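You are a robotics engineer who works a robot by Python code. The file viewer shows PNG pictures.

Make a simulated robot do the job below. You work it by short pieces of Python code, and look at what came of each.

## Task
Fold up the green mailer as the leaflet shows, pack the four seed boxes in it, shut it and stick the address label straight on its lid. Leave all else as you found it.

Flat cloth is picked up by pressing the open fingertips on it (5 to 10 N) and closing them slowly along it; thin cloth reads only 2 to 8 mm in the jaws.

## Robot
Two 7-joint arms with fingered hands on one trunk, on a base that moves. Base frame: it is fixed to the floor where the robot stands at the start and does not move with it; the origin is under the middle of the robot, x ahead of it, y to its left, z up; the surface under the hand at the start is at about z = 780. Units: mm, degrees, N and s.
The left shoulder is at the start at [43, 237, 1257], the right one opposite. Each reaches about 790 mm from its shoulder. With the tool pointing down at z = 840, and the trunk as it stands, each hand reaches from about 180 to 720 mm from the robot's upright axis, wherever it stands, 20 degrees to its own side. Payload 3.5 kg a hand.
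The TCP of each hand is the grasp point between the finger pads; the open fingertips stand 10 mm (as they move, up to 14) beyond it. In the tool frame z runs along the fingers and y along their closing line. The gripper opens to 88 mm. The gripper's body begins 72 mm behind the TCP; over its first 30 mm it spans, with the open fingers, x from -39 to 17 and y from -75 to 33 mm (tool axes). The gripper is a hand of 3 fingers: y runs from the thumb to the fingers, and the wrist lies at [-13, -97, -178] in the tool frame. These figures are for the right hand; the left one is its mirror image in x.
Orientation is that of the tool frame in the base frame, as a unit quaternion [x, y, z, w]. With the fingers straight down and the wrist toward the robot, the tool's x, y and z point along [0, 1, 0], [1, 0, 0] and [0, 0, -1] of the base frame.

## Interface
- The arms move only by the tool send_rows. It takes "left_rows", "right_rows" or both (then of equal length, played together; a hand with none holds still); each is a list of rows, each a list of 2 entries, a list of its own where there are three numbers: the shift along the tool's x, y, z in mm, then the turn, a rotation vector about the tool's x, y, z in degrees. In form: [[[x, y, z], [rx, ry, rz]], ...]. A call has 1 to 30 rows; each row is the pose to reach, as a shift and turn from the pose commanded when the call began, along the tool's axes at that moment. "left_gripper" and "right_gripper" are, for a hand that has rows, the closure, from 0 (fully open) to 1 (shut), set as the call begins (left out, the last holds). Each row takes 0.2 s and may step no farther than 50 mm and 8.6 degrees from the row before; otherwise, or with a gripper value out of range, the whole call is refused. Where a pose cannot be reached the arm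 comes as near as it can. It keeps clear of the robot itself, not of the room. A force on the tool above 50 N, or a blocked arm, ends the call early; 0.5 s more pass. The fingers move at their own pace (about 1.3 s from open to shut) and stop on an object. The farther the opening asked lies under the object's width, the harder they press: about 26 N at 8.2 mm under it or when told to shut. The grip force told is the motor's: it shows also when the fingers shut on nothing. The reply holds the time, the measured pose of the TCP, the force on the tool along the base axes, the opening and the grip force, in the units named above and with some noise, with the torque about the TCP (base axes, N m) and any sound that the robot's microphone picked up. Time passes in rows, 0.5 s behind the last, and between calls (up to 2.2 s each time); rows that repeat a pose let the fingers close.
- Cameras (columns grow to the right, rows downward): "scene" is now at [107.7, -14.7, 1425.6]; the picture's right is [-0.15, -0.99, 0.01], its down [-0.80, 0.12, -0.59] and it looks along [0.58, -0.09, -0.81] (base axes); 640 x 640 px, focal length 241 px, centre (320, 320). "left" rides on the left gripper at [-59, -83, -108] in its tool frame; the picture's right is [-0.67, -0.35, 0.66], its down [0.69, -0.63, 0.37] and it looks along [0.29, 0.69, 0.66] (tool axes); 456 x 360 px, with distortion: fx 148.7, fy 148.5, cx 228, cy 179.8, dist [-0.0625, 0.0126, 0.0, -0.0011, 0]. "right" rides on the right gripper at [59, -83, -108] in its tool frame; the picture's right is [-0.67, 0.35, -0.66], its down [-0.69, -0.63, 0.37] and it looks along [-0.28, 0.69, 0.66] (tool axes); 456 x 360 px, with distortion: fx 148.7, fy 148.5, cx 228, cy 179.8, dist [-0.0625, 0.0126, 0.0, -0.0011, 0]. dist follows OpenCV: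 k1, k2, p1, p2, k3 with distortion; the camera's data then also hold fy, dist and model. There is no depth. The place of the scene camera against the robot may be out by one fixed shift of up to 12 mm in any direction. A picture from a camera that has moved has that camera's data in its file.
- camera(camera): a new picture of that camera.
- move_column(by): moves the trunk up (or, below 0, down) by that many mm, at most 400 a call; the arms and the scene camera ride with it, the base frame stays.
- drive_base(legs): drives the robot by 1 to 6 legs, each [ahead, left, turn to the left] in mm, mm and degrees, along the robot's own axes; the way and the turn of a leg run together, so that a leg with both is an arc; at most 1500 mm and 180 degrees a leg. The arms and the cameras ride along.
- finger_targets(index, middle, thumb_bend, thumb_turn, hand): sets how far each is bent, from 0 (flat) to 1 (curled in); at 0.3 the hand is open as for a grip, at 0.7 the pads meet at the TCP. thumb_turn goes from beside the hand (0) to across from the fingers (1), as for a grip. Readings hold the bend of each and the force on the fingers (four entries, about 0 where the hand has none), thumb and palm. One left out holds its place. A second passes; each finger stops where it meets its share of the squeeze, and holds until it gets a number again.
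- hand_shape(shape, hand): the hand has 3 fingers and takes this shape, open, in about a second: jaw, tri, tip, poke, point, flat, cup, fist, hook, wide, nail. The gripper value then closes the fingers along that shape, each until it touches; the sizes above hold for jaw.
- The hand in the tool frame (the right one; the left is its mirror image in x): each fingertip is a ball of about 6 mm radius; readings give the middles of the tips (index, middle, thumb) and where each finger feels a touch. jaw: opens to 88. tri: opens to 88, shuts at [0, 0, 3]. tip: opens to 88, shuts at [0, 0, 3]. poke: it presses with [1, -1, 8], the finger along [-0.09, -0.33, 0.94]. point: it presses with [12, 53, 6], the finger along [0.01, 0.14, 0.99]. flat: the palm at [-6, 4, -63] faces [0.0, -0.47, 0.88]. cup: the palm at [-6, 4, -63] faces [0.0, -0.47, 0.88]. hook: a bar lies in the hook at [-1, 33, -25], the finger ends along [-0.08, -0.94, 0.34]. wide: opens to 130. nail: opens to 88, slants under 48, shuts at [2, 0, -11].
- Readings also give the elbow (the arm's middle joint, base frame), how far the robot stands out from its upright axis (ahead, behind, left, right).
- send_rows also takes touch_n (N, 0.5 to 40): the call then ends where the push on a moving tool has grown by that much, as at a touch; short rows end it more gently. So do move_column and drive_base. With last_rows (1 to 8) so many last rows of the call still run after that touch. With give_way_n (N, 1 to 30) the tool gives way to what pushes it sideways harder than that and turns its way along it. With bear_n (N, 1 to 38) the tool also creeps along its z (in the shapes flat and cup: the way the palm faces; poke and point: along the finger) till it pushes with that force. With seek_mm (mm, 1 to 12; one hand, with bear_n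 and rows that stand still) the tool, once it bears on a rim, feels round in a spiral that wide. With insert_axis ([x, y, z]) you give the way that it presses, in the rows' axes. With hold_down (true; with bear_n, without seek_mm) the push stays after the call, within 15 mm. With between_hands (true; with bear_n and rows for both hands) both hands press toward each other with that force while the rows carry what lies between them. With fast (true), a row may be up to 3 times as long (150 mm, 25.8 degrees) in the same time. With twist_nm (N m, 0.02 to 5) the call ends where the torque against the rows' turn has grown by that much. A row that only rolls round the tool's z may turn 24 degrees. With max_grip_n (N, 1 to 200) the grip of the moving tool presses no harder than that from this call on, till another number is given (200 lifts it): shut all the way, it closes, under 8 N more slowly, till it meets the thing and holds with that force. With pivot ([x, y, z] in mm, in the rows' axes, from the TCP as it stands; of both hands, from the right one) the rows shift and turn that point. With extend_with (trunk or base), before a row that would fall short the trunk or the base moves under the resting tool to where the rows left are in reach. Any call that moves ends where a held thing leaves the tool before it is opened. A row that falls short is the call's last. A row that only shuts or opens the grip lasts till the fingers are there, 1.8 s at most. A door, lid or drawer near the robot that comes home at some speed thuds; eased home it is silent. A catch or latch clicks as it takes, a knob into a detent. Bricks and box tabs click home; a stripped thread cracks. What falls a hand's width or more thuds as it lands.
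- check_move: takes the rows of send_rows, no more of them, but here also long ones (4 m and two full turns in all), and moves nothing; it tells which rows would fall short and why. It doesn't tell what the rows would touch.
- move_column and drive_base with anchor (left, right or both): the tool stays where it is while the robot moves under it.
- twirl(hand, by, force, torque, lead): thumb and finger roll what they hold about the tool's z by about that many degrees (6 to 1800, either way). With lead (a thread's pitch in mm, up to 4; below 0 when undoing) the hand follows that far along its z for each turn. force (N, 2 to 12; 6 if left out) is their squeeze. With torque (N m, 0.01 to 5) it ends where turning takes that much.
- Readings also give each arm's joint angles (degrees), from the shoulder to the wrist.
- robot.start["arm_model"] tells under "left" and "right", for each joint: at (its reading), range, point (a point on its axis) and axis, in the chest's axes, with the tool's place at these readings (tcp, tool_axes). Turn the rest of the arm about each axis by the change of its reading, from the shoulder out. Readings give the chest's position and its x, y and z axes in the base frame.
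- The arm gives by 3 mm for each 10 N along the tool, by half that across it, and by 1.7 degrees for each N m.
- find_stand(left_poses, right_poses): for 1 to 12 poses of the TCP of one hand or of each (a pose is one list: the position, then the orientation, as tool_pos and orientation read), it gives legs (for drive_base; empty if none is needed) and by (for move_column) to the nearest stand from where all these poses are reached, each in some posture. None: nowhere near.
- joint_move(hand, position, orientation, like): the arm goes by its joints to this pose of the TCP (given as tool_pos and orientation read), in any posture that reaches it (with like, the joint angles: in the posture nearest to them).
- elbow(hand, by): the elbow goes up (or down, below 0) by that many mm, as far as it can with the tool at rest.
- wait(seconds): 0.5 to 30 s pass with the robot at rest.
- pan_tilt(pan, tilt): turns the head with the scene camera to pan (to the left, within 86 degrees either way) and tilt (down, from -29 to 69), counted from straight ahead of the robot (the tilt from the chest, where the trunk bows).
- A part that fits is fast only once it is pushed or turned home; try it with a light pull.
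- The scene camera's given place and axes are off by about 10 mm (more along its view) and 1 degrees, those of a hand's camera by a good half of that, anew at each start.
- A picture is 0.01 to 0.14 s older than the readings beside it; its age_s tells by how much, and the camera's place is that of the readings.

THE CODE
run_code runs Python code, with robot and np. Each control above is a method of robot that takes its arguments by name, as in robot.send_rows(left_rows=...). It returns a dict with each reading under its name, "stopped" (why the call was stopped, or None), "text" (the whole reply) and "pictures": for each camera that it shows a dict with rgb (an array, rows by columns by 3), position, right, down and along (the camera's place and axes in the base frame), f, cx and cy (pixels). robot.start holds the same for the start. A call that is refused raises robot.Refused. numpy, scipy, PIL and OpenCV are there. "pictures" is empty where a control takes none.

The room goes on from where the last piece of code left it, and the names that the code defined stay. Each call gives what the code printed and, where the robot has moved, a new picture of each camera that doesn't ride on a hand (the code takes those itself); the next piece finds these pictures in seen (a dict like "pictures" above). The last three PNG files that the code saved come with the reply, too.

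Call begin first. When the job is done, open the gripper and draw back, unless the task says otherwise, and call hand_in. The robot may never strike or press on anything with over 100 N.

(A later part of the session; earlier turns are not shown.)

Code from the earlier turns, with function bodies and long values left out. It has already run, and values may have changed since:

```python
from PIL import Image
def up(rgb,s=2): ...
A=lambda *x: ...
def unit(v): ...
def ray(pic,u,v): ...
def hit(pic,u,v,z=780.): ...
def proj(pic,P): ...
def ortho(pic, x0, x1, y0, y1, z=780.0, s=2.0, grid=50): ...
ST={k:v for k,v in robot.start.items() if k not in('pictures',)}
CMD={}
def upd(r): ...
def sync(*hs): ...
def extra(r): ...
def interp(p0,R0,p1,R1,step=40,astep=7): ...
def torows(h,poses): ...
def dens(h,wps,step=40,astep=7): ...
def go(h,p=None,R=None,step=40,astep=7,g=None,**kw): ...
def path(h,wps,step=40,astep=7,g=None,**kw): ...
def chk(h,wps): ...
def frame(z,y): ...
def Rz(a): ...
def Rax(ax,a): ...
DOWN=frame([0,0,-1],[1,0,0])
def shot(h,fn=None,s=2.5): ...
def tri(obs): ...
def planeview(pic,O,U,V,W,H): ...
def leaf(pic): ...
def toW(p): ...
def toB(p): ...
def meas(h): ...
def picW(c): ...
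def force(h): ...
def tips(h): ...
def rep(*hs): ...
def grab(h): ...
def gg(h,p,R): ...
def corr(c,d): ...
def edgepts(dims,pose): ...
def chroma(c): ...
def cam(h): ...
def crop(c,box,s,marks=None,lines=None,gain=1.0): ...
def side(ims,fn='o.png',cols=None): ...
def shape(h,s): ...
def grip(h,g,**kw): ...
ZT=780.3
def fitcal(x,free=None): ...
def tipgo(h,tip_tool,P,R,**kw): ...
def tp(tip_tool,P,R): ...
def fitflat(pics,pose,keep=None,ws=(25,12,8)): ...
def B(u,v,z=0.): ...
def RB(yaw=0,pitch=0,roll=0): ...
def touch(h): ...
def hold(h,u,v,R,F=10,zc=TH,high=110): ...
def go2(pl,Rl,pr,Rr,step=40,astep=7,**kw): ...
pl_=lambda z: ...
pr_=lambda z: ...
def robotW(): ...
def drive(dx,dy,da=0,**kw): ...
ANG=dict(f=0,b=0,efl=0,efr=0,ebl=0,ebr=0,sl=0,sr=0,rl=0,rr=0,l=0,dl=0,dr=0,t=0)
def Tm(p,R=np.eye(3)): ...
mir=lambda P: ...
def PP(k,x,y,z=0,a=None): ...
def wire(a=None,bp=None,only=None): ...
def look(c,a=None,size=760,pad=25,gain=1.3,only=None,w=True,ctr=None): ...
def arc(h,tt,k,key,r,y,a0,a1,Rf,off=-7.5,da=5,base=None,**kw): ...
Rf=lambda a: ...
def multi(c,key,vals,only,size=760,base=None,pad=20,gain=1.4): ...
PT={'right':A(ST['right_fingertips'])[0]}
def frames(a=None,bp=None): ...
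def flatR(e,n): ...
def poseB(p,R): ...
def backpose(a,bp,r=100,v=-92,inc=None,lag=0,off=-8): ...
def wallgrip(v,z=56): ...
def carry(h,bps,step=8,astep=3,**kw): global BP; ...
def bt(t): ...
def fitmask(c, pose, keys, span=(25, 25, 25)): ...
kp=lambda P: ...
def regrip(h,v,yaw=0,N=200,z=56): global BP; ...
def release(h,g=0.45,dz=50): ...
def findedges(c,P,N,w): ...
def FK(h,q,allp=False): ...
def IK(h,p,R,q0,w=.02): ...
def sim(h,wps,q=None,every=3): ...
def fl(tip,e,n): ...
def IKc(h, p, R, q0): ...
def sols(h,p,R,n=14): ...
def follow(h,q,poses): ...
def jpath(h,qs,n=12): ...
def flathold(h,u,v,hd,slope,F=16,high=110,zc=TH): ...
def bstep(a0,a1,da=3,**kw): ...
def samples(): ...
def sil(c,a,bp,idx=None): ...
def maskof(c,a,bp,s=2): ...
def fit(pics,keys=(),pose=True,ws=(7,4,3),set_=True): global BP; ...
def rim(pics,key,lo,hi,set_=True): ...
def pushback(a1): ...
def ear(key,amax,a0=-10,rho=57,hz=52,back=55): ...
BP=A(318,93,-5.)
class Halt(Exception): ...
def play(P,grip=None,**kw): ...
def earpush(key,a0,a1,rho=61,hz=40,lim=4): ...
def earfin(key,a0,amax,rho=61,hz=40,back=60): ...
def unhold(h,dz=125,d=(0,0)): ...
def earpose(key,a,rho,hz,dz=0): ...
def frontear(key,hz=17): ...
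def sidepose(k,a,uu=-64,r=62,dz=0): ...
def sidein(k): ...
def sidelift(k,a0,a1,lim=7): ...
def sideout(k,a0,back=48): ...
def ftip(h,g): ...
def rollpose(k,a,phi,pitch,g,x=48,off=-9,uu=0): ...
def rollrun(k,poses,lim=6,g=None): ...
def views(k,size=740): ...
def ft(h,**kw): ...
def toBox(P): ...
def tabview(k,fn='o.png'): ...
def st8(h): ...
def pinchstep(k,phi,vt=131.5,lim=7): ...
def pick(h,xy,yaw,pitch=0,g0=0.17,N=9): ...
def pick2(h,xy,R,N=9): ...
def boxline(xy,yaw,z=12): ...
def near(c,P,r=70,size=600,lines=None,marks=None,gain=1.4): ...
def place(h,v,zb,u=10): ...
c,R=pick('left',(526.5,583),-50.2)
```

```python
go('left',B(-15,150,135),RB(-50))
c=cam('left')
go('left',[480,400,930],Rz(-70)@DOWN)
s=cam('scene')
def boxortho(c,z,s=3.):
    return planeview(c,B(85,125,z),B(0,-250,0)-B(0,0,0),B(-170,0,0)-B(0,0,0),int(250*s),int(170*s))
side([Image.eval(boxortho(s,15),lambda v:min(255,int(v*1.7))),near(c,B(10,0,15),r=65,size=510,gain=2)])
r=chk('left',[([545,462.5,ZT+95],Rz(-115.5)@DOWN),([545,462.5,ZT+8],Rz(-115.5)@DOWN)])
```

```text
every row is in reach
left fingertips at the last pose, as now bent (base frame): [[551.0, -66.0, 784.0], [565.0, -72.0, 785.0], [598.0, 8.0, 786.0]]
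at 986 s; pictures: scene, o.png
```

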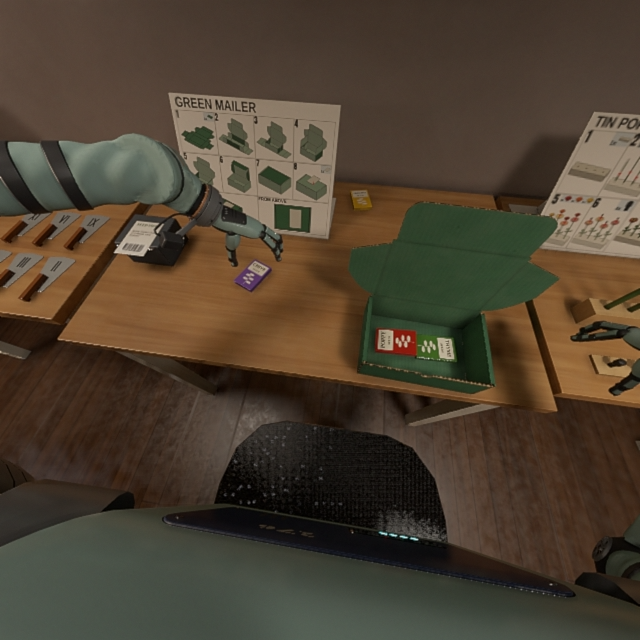

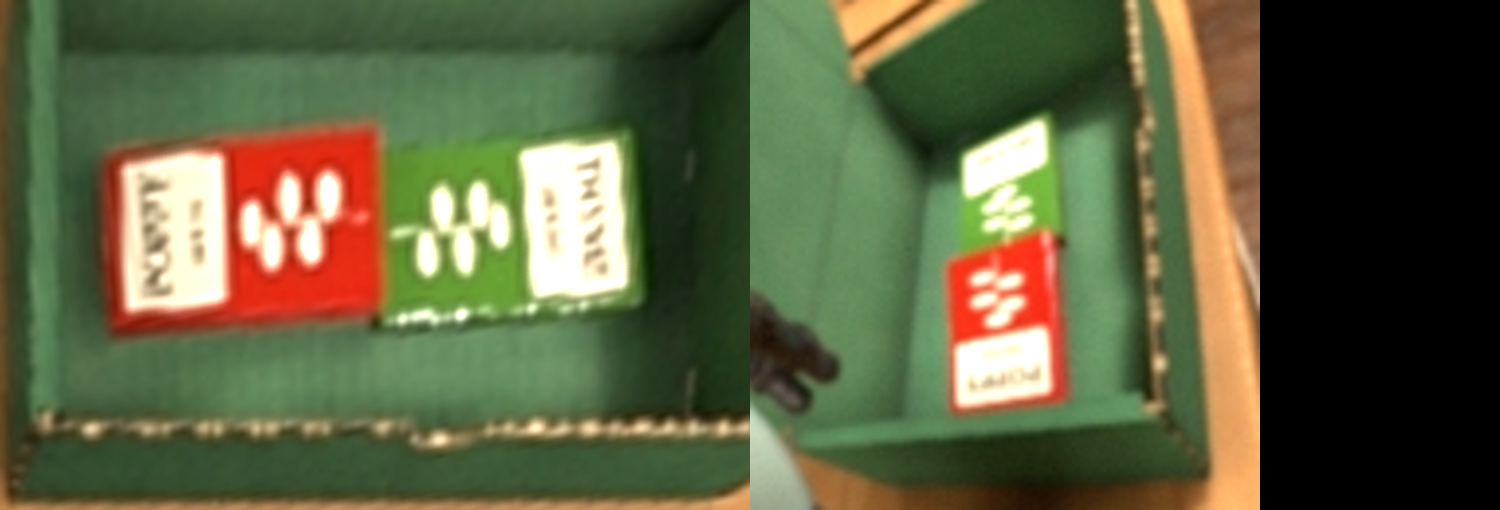

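```python
R=RB(3)
path('left',[(B(-15,200,140),RB(-10)),(B(-5,44,135),R),(B(9,43,110),R)],step=30); sync('left')
r=go('left',B(9,43,19),R,step=6,touch_n=2); print(toBox(meas('left')[0]).round(1))
play({'left':[CMD['left']]*6},grip={'left':1.0},max_grip_n=8); st8('left'); sync('left')
go('left',CMD['left'][0]+[0,0,4],step=2)
go('left',CMD['left'][0]+B(0,6,0)-B(0,0,0),RB(0),step=2)
p=CMD['left'][0].copy(); p[2]=ZT+9
r=go('left',p,step=1.5,touch_n=2.2); print(toBox(meas('left')[0]).round(1))
play({'left':[CMD['left']]*5},grip={'left':0.17})
go('left',CMD['left'][0]+[0,0,25],step=6); sync('left')
go('left',B(-5,45,135),step=20)
go('left',B(-15,250,140),RB(-50))
c,R=pick('left',(545,461.5),-115.5)
s=cam('scene')
side([Image.eval(boxortho(s,15),lambda v:min(255,int(v*1.7))),near(c,[545,461.5,ZT+12],lines=boxline((545,461.5),64.5),size=510)])
```

```text
!! left off by 4.3 [ 1.4 -0.3 -4. ]
[ 9.3 42.6 19.8]
[-1.  -0.5  2. ] [2.8, 1.2, 0.0, 0.0, 4.8, 0.0] 52.9 4.9 [[39.0, 41.0, 18.0], [39.0, 53.0, 17.0], [-26.0, 42.0, 18.0]]
   >> stopped in row 2 (left hand): the force on the tool changed by as much as was asked; the commanded pose now lies on the row's line, as far along as the tool got
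[ 8.3 48.3 23.8]
at 1011 s; pictures: scene, o.png
```

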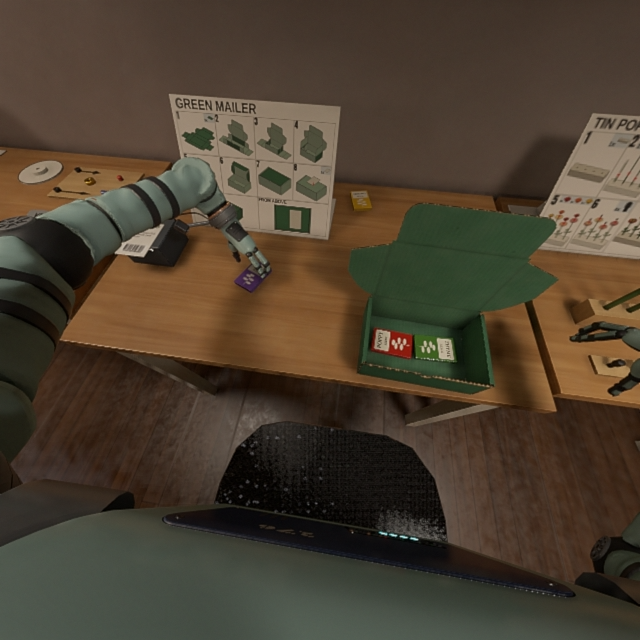

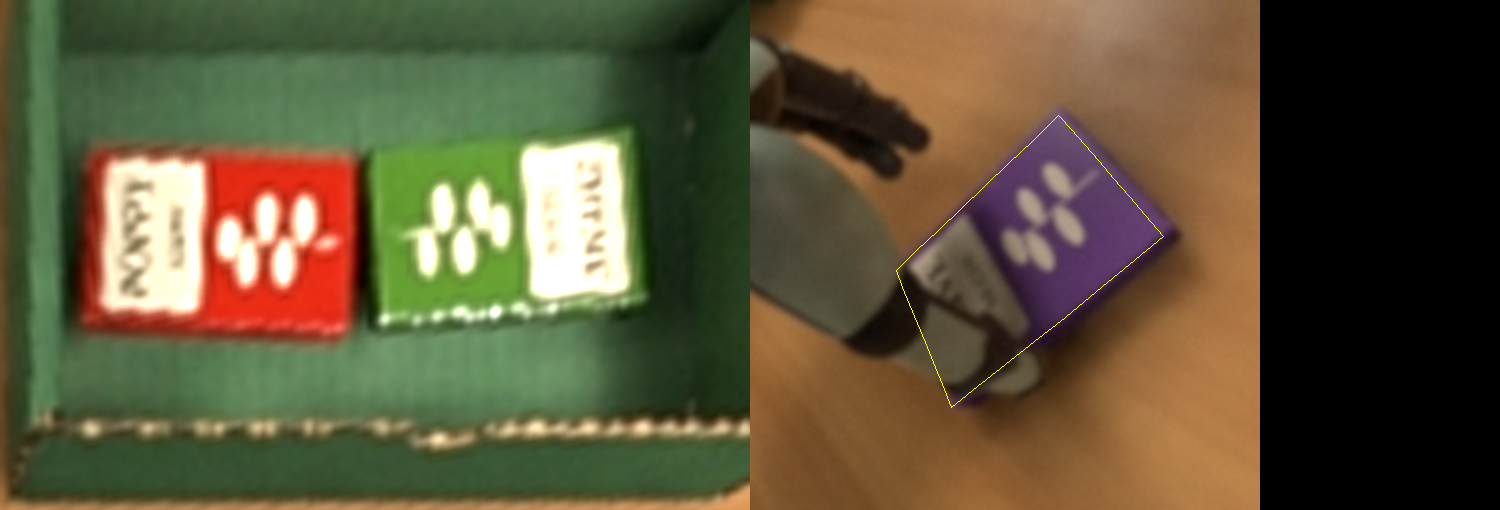

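```python
pick2('left',(543,460.5),R)
if 48<ST['left_finger_gap']<64:
    go('left',[543,460,ZT+130],step=20)
    go('left',[420,400,ZT+130],RB(-20),step=25,astep=5)
    r=place('left',2,16)
```

```text
>> stopped in row 10 (left hand): the force on the tool changed by as much as was asked; the commanded pose now lies on the row's line, as far along as the tool got
touch z 9.5 [5.6 6.6 7.1]
gap 53.9 9.2 [4.3, 3.6, 0.1, 0.1, 7.8, 0.0]
gap 53.8 9.3 [-0.9  1.4 -0.6]
   !! left off by 3.2 [ 3.1 -0.4  0.4]
gap 51.8 [4.9, 3.6, 0.0, 0.0, 8.5, 0.0]
   >> stopped in row 12 (left hand): the force on the tool changed by as much as was asked; the commanded pose now lies on the row's line, as far along as the tool got
down at [ 8.9  3.4 24.5] [-0.6 -0.   1.1]
at 1044 s; pictures: scene, o.png
```

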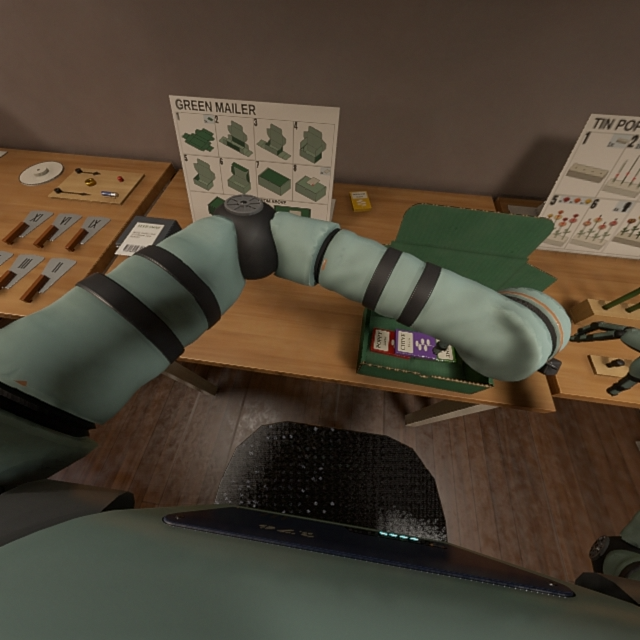

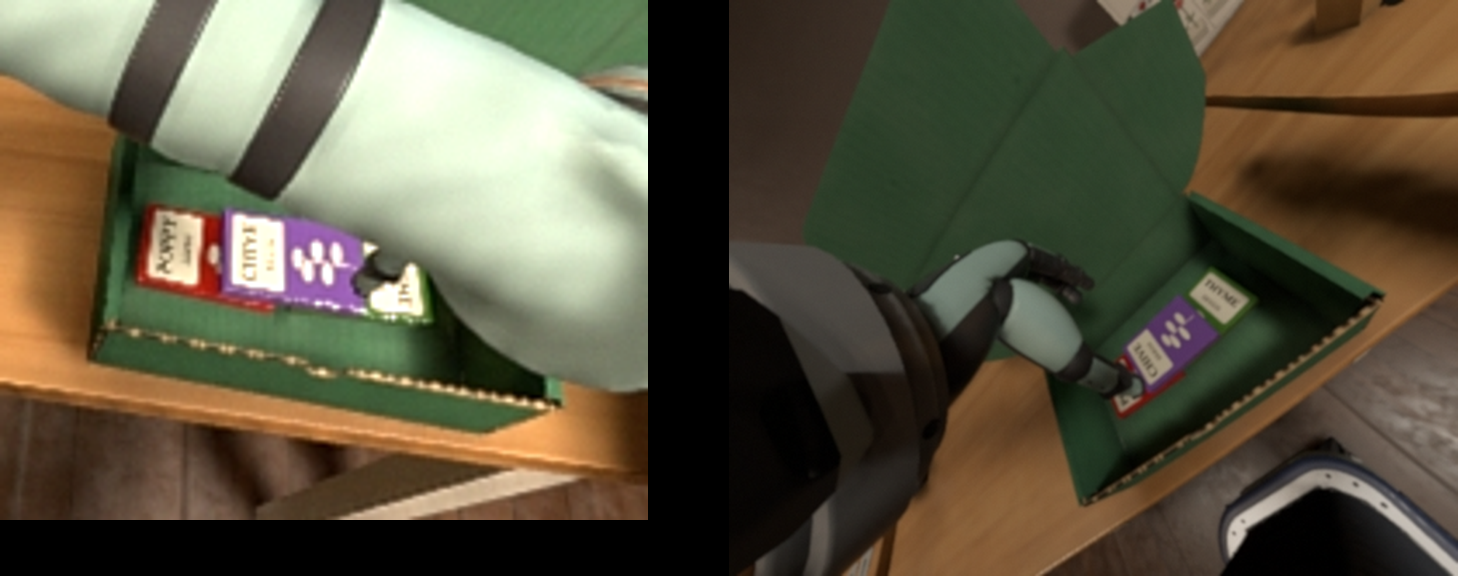

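```python
go('left',B(-20,240,140),RB(-20))
s=cam('scene'); fit([s],['b'])
side([ortho(s,-100,350,-50,450,z=890,s=1.3),ortho(s,800,1000,90,330,z=ZT+12,s=2.9,grid=25)])
for yaw,pitch in((13,0),(103,0)):
    r=robot.find_stand(right_poses=[poseB(A(900,203,ZT+z),Rz(yaw)@DOWN) for z in(8,50)]); print(yaw,r['text'])
```

```text
fit [387.8  41.3  -2.6] {'b': 86.7} sd [0.3 0.3 0.2 0.1] n [196] med 0.57
13 legs: [[150.0, 150.0, 0.0], [0.0, 0.0, 30.0]]
by: -100.0
103 legs: [[150.0, 75.0, 0.0], [0.0, 0.0, 60.0]]
by: -100.0
at 1050 s; pictures: scene, o.png
```

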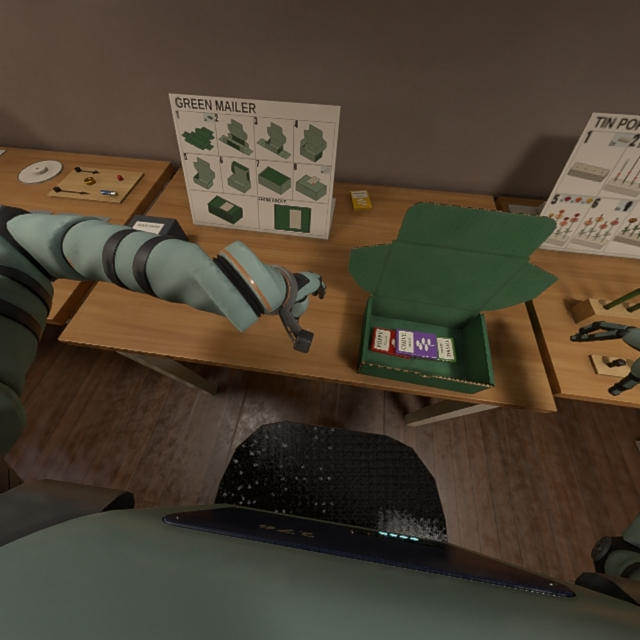

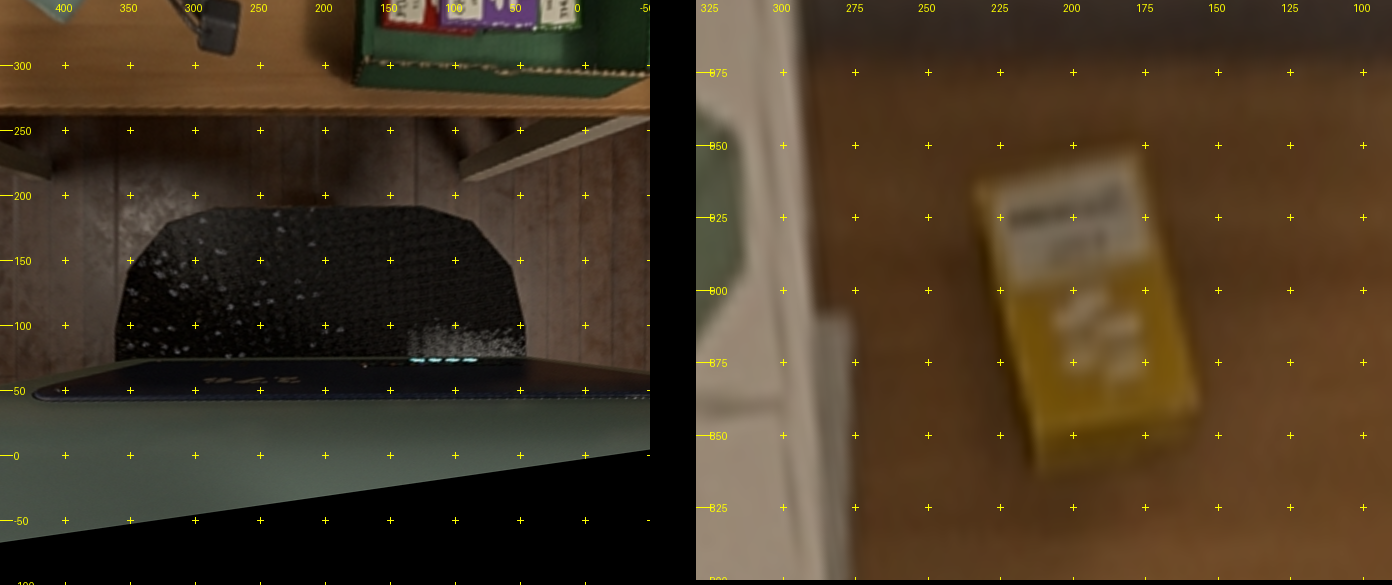

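```python
Rg=RB(-90)
go('left',B(-8,117,135),Rg,g=0.5); sync('left')
r=go('left',B(-8,117.5,60),Rg,step=8,touch_n=3)
play({'left':[CMD['left']]*5},grip={'left':1.0},max_grip_n=200); st8('left')
b0=BP.copy(); b1=A(400,450,0)
carry('left',[b0+(b1-b0)*t for t in np.linspace(0,1,29)[1:]],step=16)
st8('left')
release('left',dz=75,g=0.5)
s=cam('scene'); c=cam('left'); fit([s,c],['b'],ws=(14,8,4,3))
look(s,size=600).save('o.png')
```

```text
[0.7 1.  0.8] [18.7, 6.6, 0.0, 0.0, 25.4, 0.1] 0.9 25.6 [[-14.0, 114.0, 55.0], [0.0, 113.0, 57.0], [-8.0, 129.0, 58.0]]
[0.1 2.2 4.7] [16.9, 7.9, 0.1, 0.0, 27.3, 0.0] 0.0 25.8 [[-15.0, 115.0, 56.0], [-1.0, 114.0, 57.0], [-10.0, 130.0, 58.0]]
fit [394.8 454.4  -2. ] {'b': 86.8} sd [0.3 0.2 0.1 0.1] n [160, 62] med 0.53
at 1073 s; pictures: scene, o.png
```

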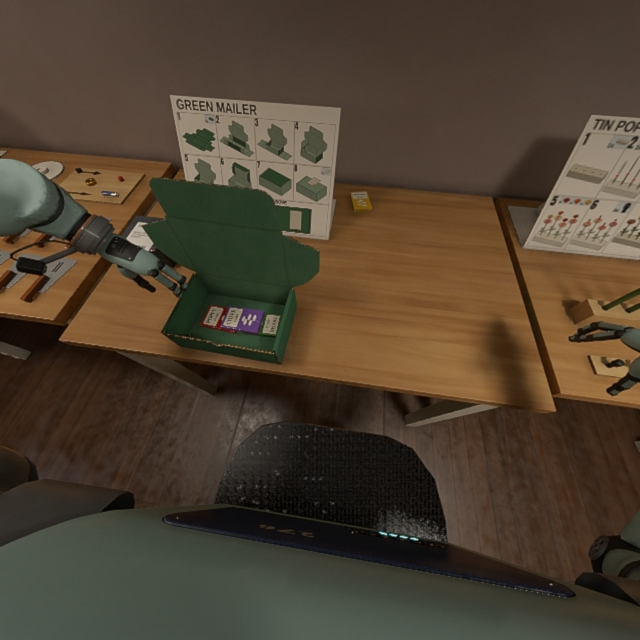

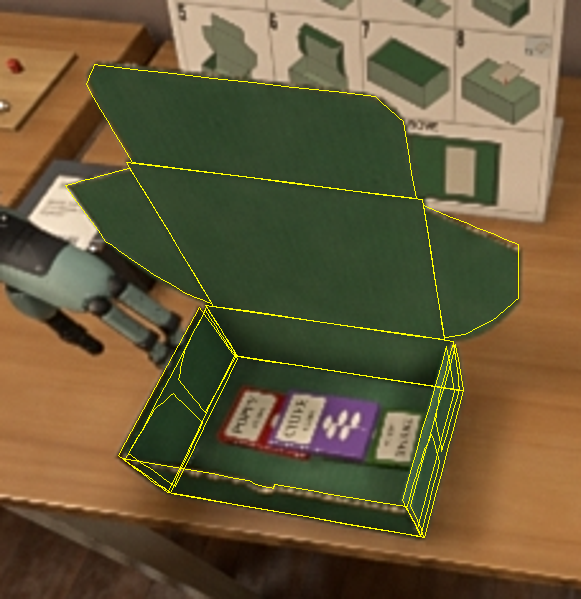

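```python
go('left',[300,730,1040],Rz(-50)@DOWN)
path('right',[([440,-220,930],Rz(10)@DOWN),([480,-90,1010],Rz(5)@DOWN)])
shape('right','point')
r=upd(robot.move_column(by=-90)); extra(r); sync()
r=upd(robot.drive_base(legs=[[0,50,0],[0,0,15]])); extra(r); sync(); print(robotW())
rx=robotW()[0][0]; d=72-rx
drive(d*np.cos(np.radians(15)),-d*np.sin(np.radians(15)))
upd(robot.pan_tilt(pan=-12,tilt=38))
Ry=Rz(10)@Rax([0,1,0],-15)@DOWN
r=chk('right',[tp(PT['right'],[800,180,ZT+70],Ry),tp(PT['right'],[955,207,ZT+40],Ry),tp(PT['right'],[955,207,ZT+7],Ry),tp(PT['right'],[750,165,ZT+7],Ry)])
rep()
```

```text
(array([  8.7, 253.5]), 15.4)
robot (array([ 71.3, 255.2]), 15.6)
every row is in reach
right fingertips at the last pose, as now bent (base frame): [[759.0, -343.0, 784.0], [695.0, -369.0, 818.0], [730.0, -342.0, 802.0]]
t=1087.7 stopped=None
 left p=[215.3 838.2 950.9] z=[-0.    0.01 -1.  ] y=[ 0.82 -0.57 -0.01] F=[-0.1  0.6  0.4] gap=43.2 grip=0.0 ff=[0.0, 0.0, 0.0, 0.1, 0.1, 0.0] J=[110, 145, -98, 106, 164, -93, -43]
    tips=[[234.6, 817.5, 947.5], [243.2, 830.0, 947.6], [191.1, 855.3, 949.7]]
 right p=[603.   95.3 919.4] z=[ 0.  0. -1.] y=[0.94 0.34 0.  ] F=[-1.2 -0.7  0. ] gap=0.0 grip=0.1 ff=[0.0, 0.1, 0.0, 0.0, 0.0, 0.0] J=[41, 97, -13, 133, 97, -82, 77]
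    tips=[[644.4, 122.6, 916.9], [599.6, 85.1, 967.4], [622.1, 118.2, 942.7]]
at 1088 s; pictures: scene
```

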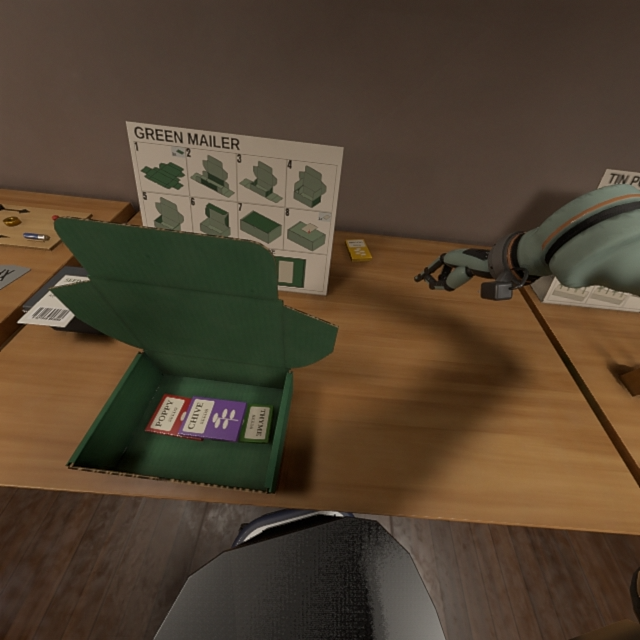

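```python
Ry=Rz(16)@Rax([0,1,0],-15)@DOWN
path('right',[tp(PT['right'],[780,110,ZT+90],Ry),tp(PT['right'],[900,135,ZT+50],Ry)],step=25); sync('right')
c=cam('right'); s=cam('scene')
side([ortho(c,820,1010,110,300,z=ZT+12,s=3.6,grid=25),ortho(s,820,1010,110,300,z=ZT+12,s=3.6,grid=25)])
```

```text
at 1091 s; pictures: scene, o.png
```

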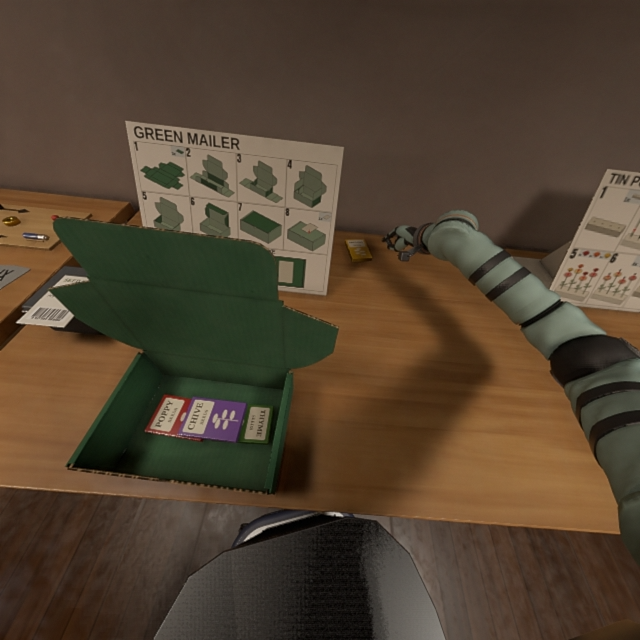

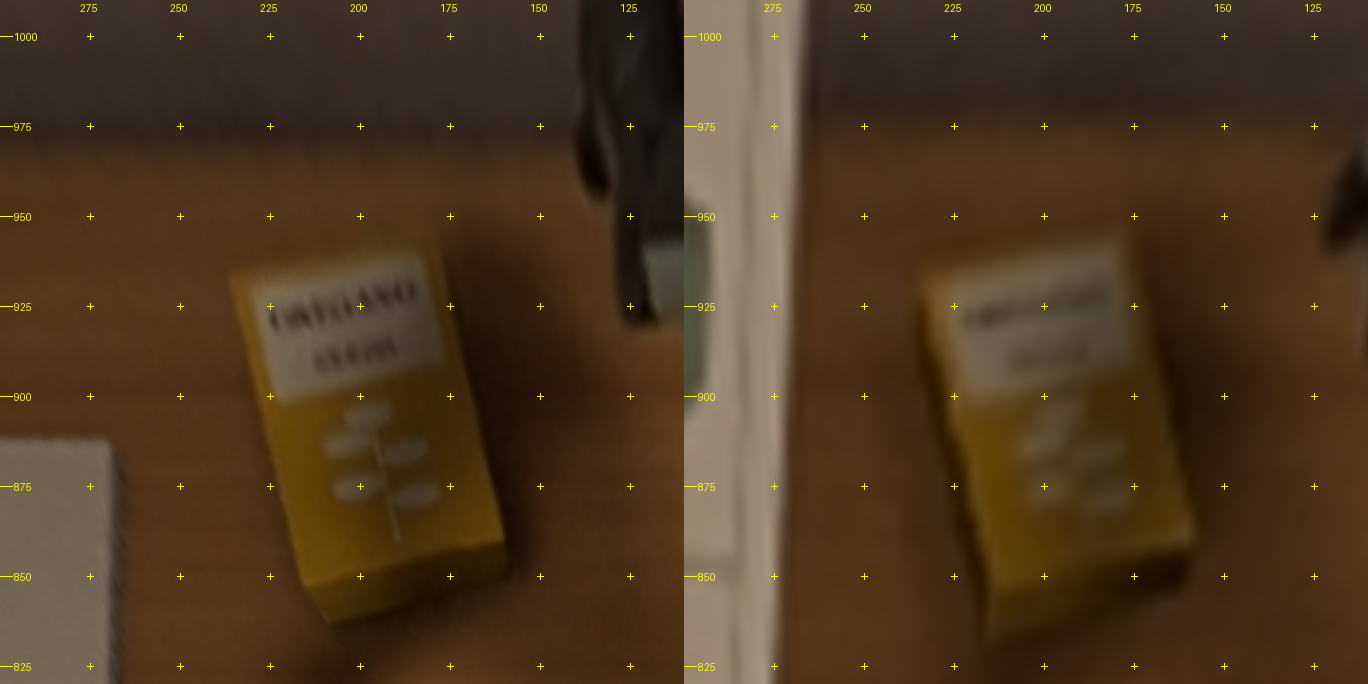

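```python
path('right',[tp(PT['right'],[957,209,ZT+40],Ry)],step=12,touch_n=3)
r=tipgo('right',PT['right'],[957,209,ZT+2],Ry,step=2,touch_n=2); print(tips('right')[0].round(1))
z0=tips('right')[0][2]+0.7
dv=A(-np.cos(np.radians(13)),-np.sin(np.radians(13)),0)
r=tipgo('right',PT['right'],A(957,209,z0)+dv*110,Ry,step=5,touch_n=4)
c=cam('right'); s=cam('scene')
side([ortho(c,680,900,70,290,z=ZT+12,s=2.5,grid=25),ortho(s,680,900,70,290,z=ZT+12,s=2.5,grid=25)])
```

```text
>> stopped in row 19 (right hand): the force on the tool changed by as much as was asked; the commanded pose now lies on the row's line, as far along as the tool got
[956.6 209.9 790.6]
   !! right off by 3.1 [-1.4 -0.5 -2.7]
at 1104 s; pictures: scene, o.png
```

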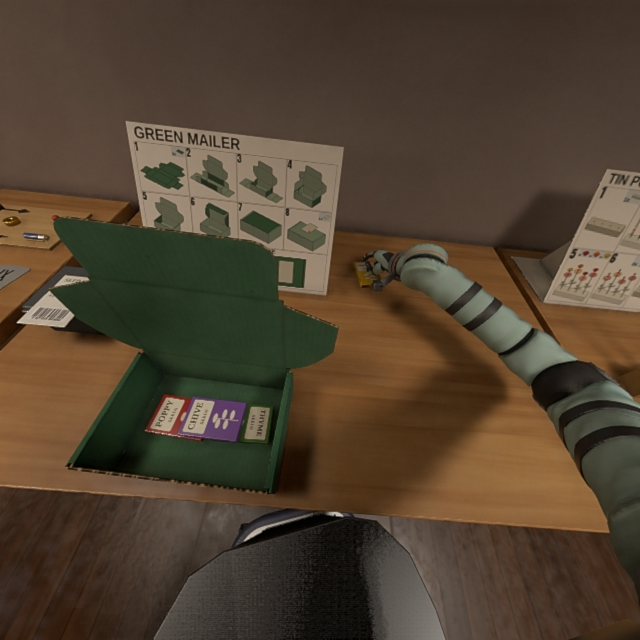

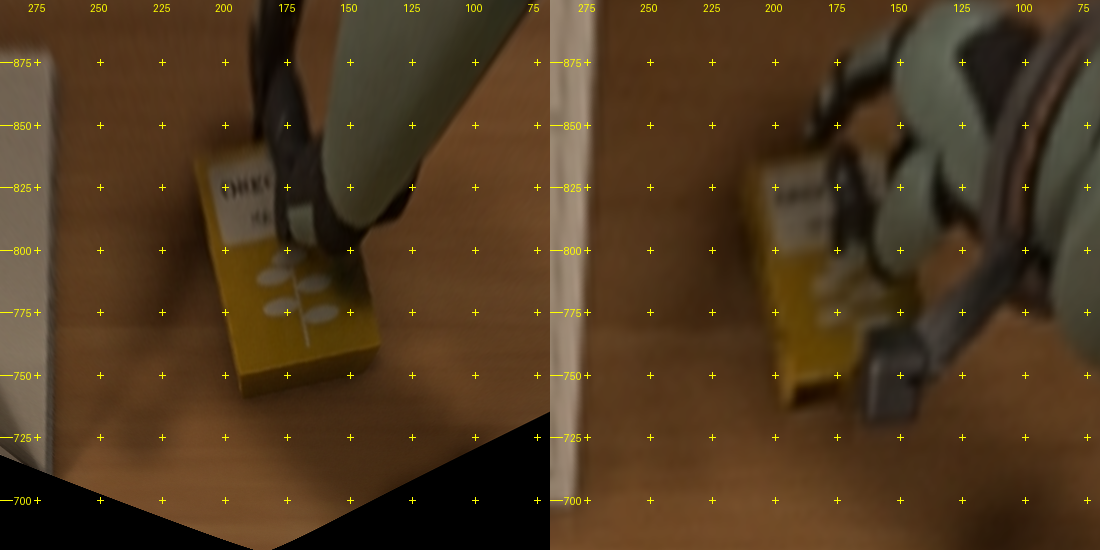

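```python
r=tipgo('right',PT['right'],A(957,209,z0)+dv*240,Ry,step=5,touch_n=4)
go('right',CMD['right'][0]+[4,0,15],step=5); go('right',CMD['right'][0]+[0,-60,70],step=20)
shape('right','jaw')
go('right',[660,60,900],Rz(70)@DOWN,g=0.17)
c=cam('right'); s=cam('scene')
side([ortho(c,560,780,40,260,z=ZT+12,s=2.8,grid=25),ortho(s,560,780,40,260,z=ZT+12,s=2.8,grid=25)])
```

```text
at 1116 s; pictures: scene, o.png
```

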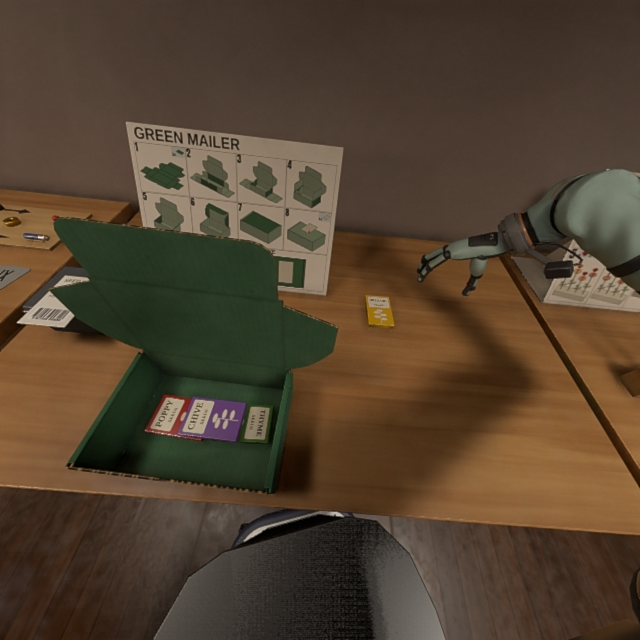

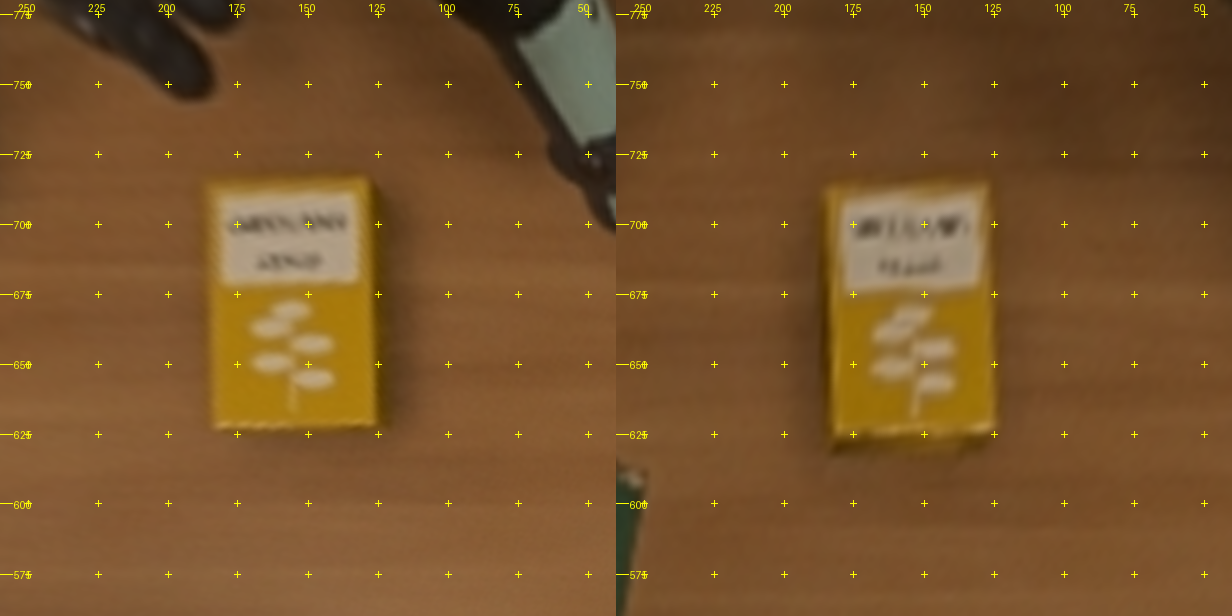

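```python
c,R=pick('right',(671,155),91.5)
pick2('right',(671,155),R)
assert 48<ST['right_finger_gap']<64
go('right',[660,120,ZT+100],step=20)
go('right',[590,-20,ZT+110],Rz(30)@DOWN,step=25,astep=5)
r=upd(robot.move_column(by=90)); extra(r); sync()
r=upd(robot.drive_base(legs=[[-150,0,0],[0,0,-15.5]])); extra(r); sync(); print(robotW())
rep()
```

```text
>> stopped in row 11 (right hand): the force on the tool changed by as much as was asked; the commanded pose now lies on the row's line, as far along as the tool got
touch z 9.6 [6.3 6.3 8. ]
gap 52.6 8.5 [6.1, 2.9, 0.1, 0.0, 9.1, 0.0]
gap 52.6 9.2 [-0.6 -0.9 -0.4]
(array([-76.5, 216.6]), 0.2)
t=1133.8 stopped=None
 left p=[ 218.9  737.2 1040.7] z=[-0.01  0.   -1.  ] y=[ 0.64 -0.77 -0.01] F=[-0.3 -0.2 -0.4] gap=43.2 grip=0.1 ff=[0.1, 0.0, 0.1, 0.0, 0.0, 0.0] J=[97, 135, -99, 103, 164, -84, -48]
    tips=[[232.1, 712.1, 1037.3], [243.7, 721.9, 1037.3], [200.2, 760.1, 1039.5]]
 right p=[ 353.2 -187.7  980.3] z=[ 0. -0. -1.] y=[ 0.97  0.25 -0.  ] F=[-0.3 -0.3 -0.2] gap=52.2 grip=9.3 ff=[6.5, 2.0, 0.1, 0.0, 8.6, 0.0] J=[-12, 95, 20, 118, 102, -59, 31]
    tips=[[382.8, -175.7, 977.4], [388.6, -189.1, 976.3], [321.2, -195.3, 978.8]]
at 1134 s; pictures: scene
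```

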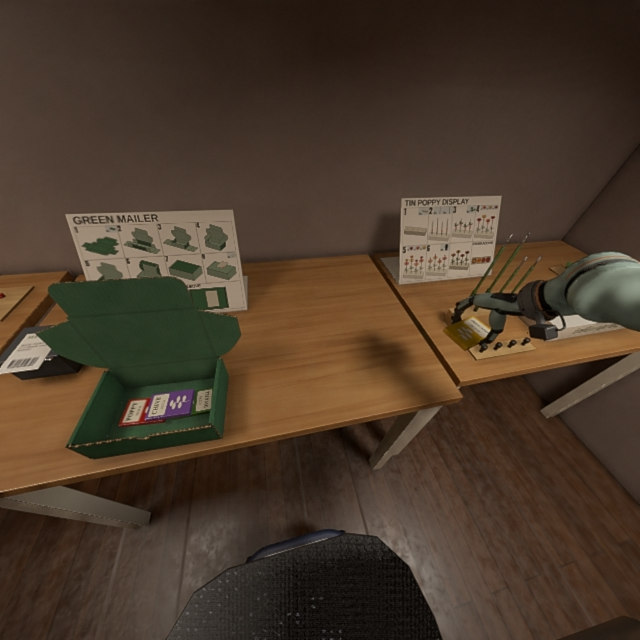

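```python
drive(-20,238)
upd(robot.pan_tilt(pan=0,tilt=52))
s=cam('scene'); c=cam('right'); fit([s,c],['b'],ws=(10,6,3))
R=RB(0)
path('right',[(B(-15,-220,150),R),(B(-10,0,140),R),(B(10,0,120),R)],step=25,astep=6); sync('right')
r=go('right',B(10,0,52),R,step=8,touch_n=2.5)
if not r.get('bad'): r=go('right',B(10,0,30),R,step=1.5,touch_n=1.8)
print(toBox(meas('right')[0]).round(1))
play({'right':[CMD['right']]*5},grip={'right':0.17})
go('right',CMD['right'][0]+[0,0,25],step=6); sync('right')
go('right',B(-10,0,140),R,step=20)
go('right',B(-40,-190,150),RB(40))
go('left',B(-40,230,160),RB(-40))
s=cam('scene'); c=cam('right')
rep()
side([Image.eval(boxortho(s,25),lambda v:min(255,int(v*1.7))),look(c,size=510,w=False,only=['base','sl','sr'],gain=1.8)])
```

```text
robot (array([-97.3, 453.3]), -0.2)
fit [395.7 454.   -2.6] {'b': 86.9} sd [0.3 0.2 0.2 0.1] n [143, 65] med 0.31
   >> stopped in row 8 (right hand): the held thing left the tool; the commanded pose is now the measured one
[10.6  0.6 66.1]
t=1152.6 stopped=None
 left p=[364.9 683.2 939.7] z=[-0.   -0.01 -1.  ] y=[ 0.73 -0.68  0.  ] F=[-0.4 -0.   0.3] gap=43.2 grip=0.0 ff=[0.1, 0.1, 0.1, 0.0, 0.1, 0.0] J=[92, 89, -95, 123, 92, -37, 25]
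    tips=[[381.3, 660.0, 936.6], [391.5, 671.3, 936.5], [343.3, 703.4, 938.2]]
 right p=[347.1 264.4 929.4] z=[-0.    0.01 -1.  ] y=[0.8 0.6 0. ] F=[-0.1 -0.6  0. ] gap=72.9 grip=0.0 ff=[0.1, 0.0, 0.0, 0.1, 0.0, 0.0] J=[43, 68, -34, 128, 84, -78, 49]
    tips=[[377.4, 293.9, 925.0], [386.5, 282.3, 926.0], [312.6, 238.9, 927.3]]
at 1153 s; pictures: scene, o.png
```

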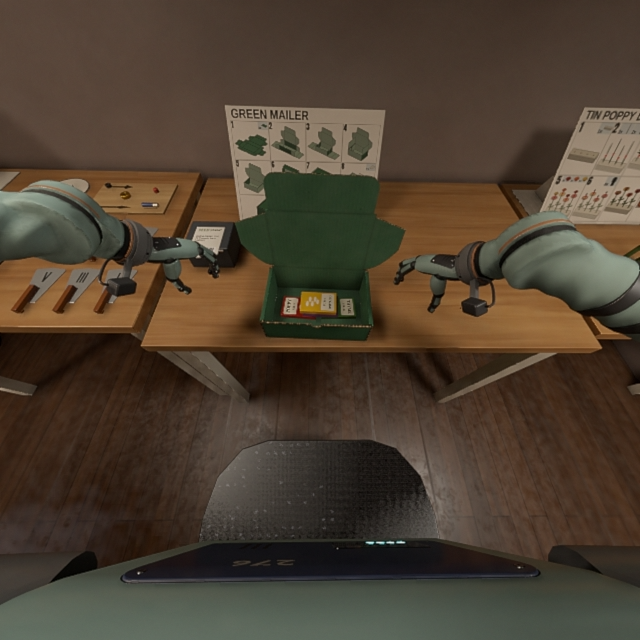

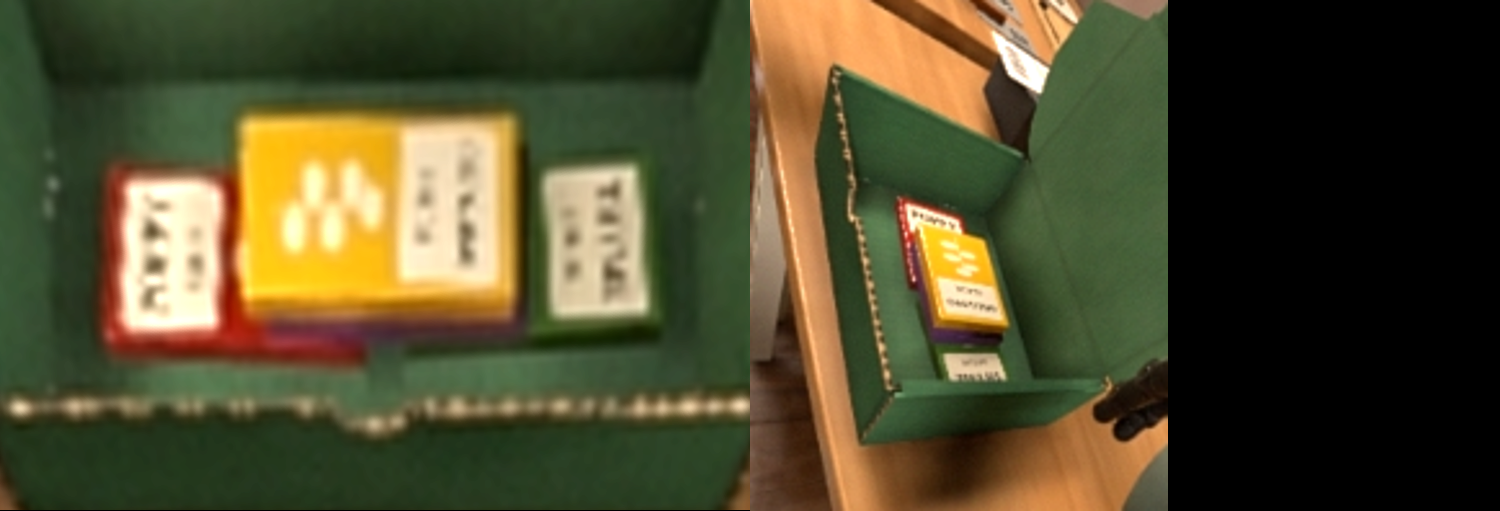

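```python
drive(40,-25)
shape('left','point'); shape('right','point')
s=cam('scene'); c=cam('right'); c2=cam('left'); fit([s,c,c2],['b','l'])
VT=-84
def Rbox(): return Rz(BP[2])
Ra=Rbox()@Rax([0,1,0],-10)@Rz(-50)@frame([1,0,0],[0,1,0])
def propA(off,d=133): return tp(PT['left'],PP('l',d,VT,6+off),Ra)
def tuckB(t,rho=None,dz=0,dv=0):
    rho=np.interp(t,[0,40,105],[62,55,54]) if rho is None else rho
    return tp(PT['right'],PP('t',rho,VT+dv,-9,{'t':t})+[0,0,dz],RB(88,30))
for nm,t in(('wrist',[13,-97,-178]),('cam',[-59,-82,-107]),('thumb',[-15,26,-22])): p,R=propA(0); print(nm,toBox(p+R@A(t)).round())
r=chk('left',[(propA(100)[0]+[0,120,0],Ra),propA(40),propA(0)])
r=chk('right',[tuckB(-15,dz=20,dv=-90),tuckB(-15),tuckB(30),tuckB(70),tuckB(105)])
```

```text
robot (array([-56.3, 431.5]), 0.0)
fit [395.4 455.   -2.8] {'b': 86.5, 'l': 0.7} sd [0.3 0.2 0.1 0.7 1.1] n [140, 72, 71] med 0.52
wrist [-139.  -44.  148.]
cam [-95. -89. 229.]
thumb [ 48. -84. 209.]
every row is in reach
left fingertips at the last pose, as now bent (base frame): [[497.0, -120.0, 992.0], [425.0, -113.0, 960.0], [461.0, -116.0, 989.0]]
every row is in reach
right fingertips at the last pose, as now bent (base frame): [[448.0, -116.0, 1009.0], [457.0, -192.0, 1018.0], [441.0, -148.0, 1015.0]]
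at 1157 s; pictures: scene
```

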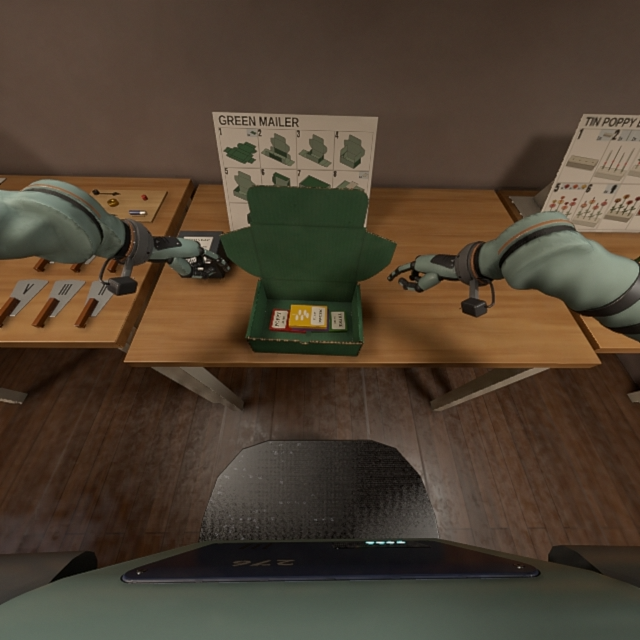

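```python
import inspect
print(VT,Ra,PT,BP,ANG)
ps=cam('scene')
im=look(ps) if False else None
```

```text
-84 [[ 0.17343878  0.78505411  0.59465035]
 [-0.00852516  0.60497532 -0.79619858]
 [-0.98480775  0.13302222  0.1116189 ]] {'right': array([12.1, 52.8, -0.1]), 'left': array([-12.1,  52.8,  -0.1])} [395.41063157 455.02486697  -2.81403646] {'f': np.float64(89.0), 'b': np.float64(86.51066063639031), 'efl': 90, 'efr': 90, 'ebl': 90, 'ebr': 90, 'sl': 90, 'sr': 90, 'rl': 180, 'rr': 180, 'l': np.float64(0.6774681367683787), 'dl': 0, 'dr': 0, 't': 0}
at 1157 s; pictures: none, as the robot has not moved
```

```python
ps=cam('scene')
from PIL import Image
Image.fromarray(np.asarray(ps['rgb'])).resize((1100,1100),Image.LANCZOS).save('s.png')
side([look(ps),look(ps,w=False)],'a.png')
```

```text
at 1157 s; pictures: s.png, a.png
```

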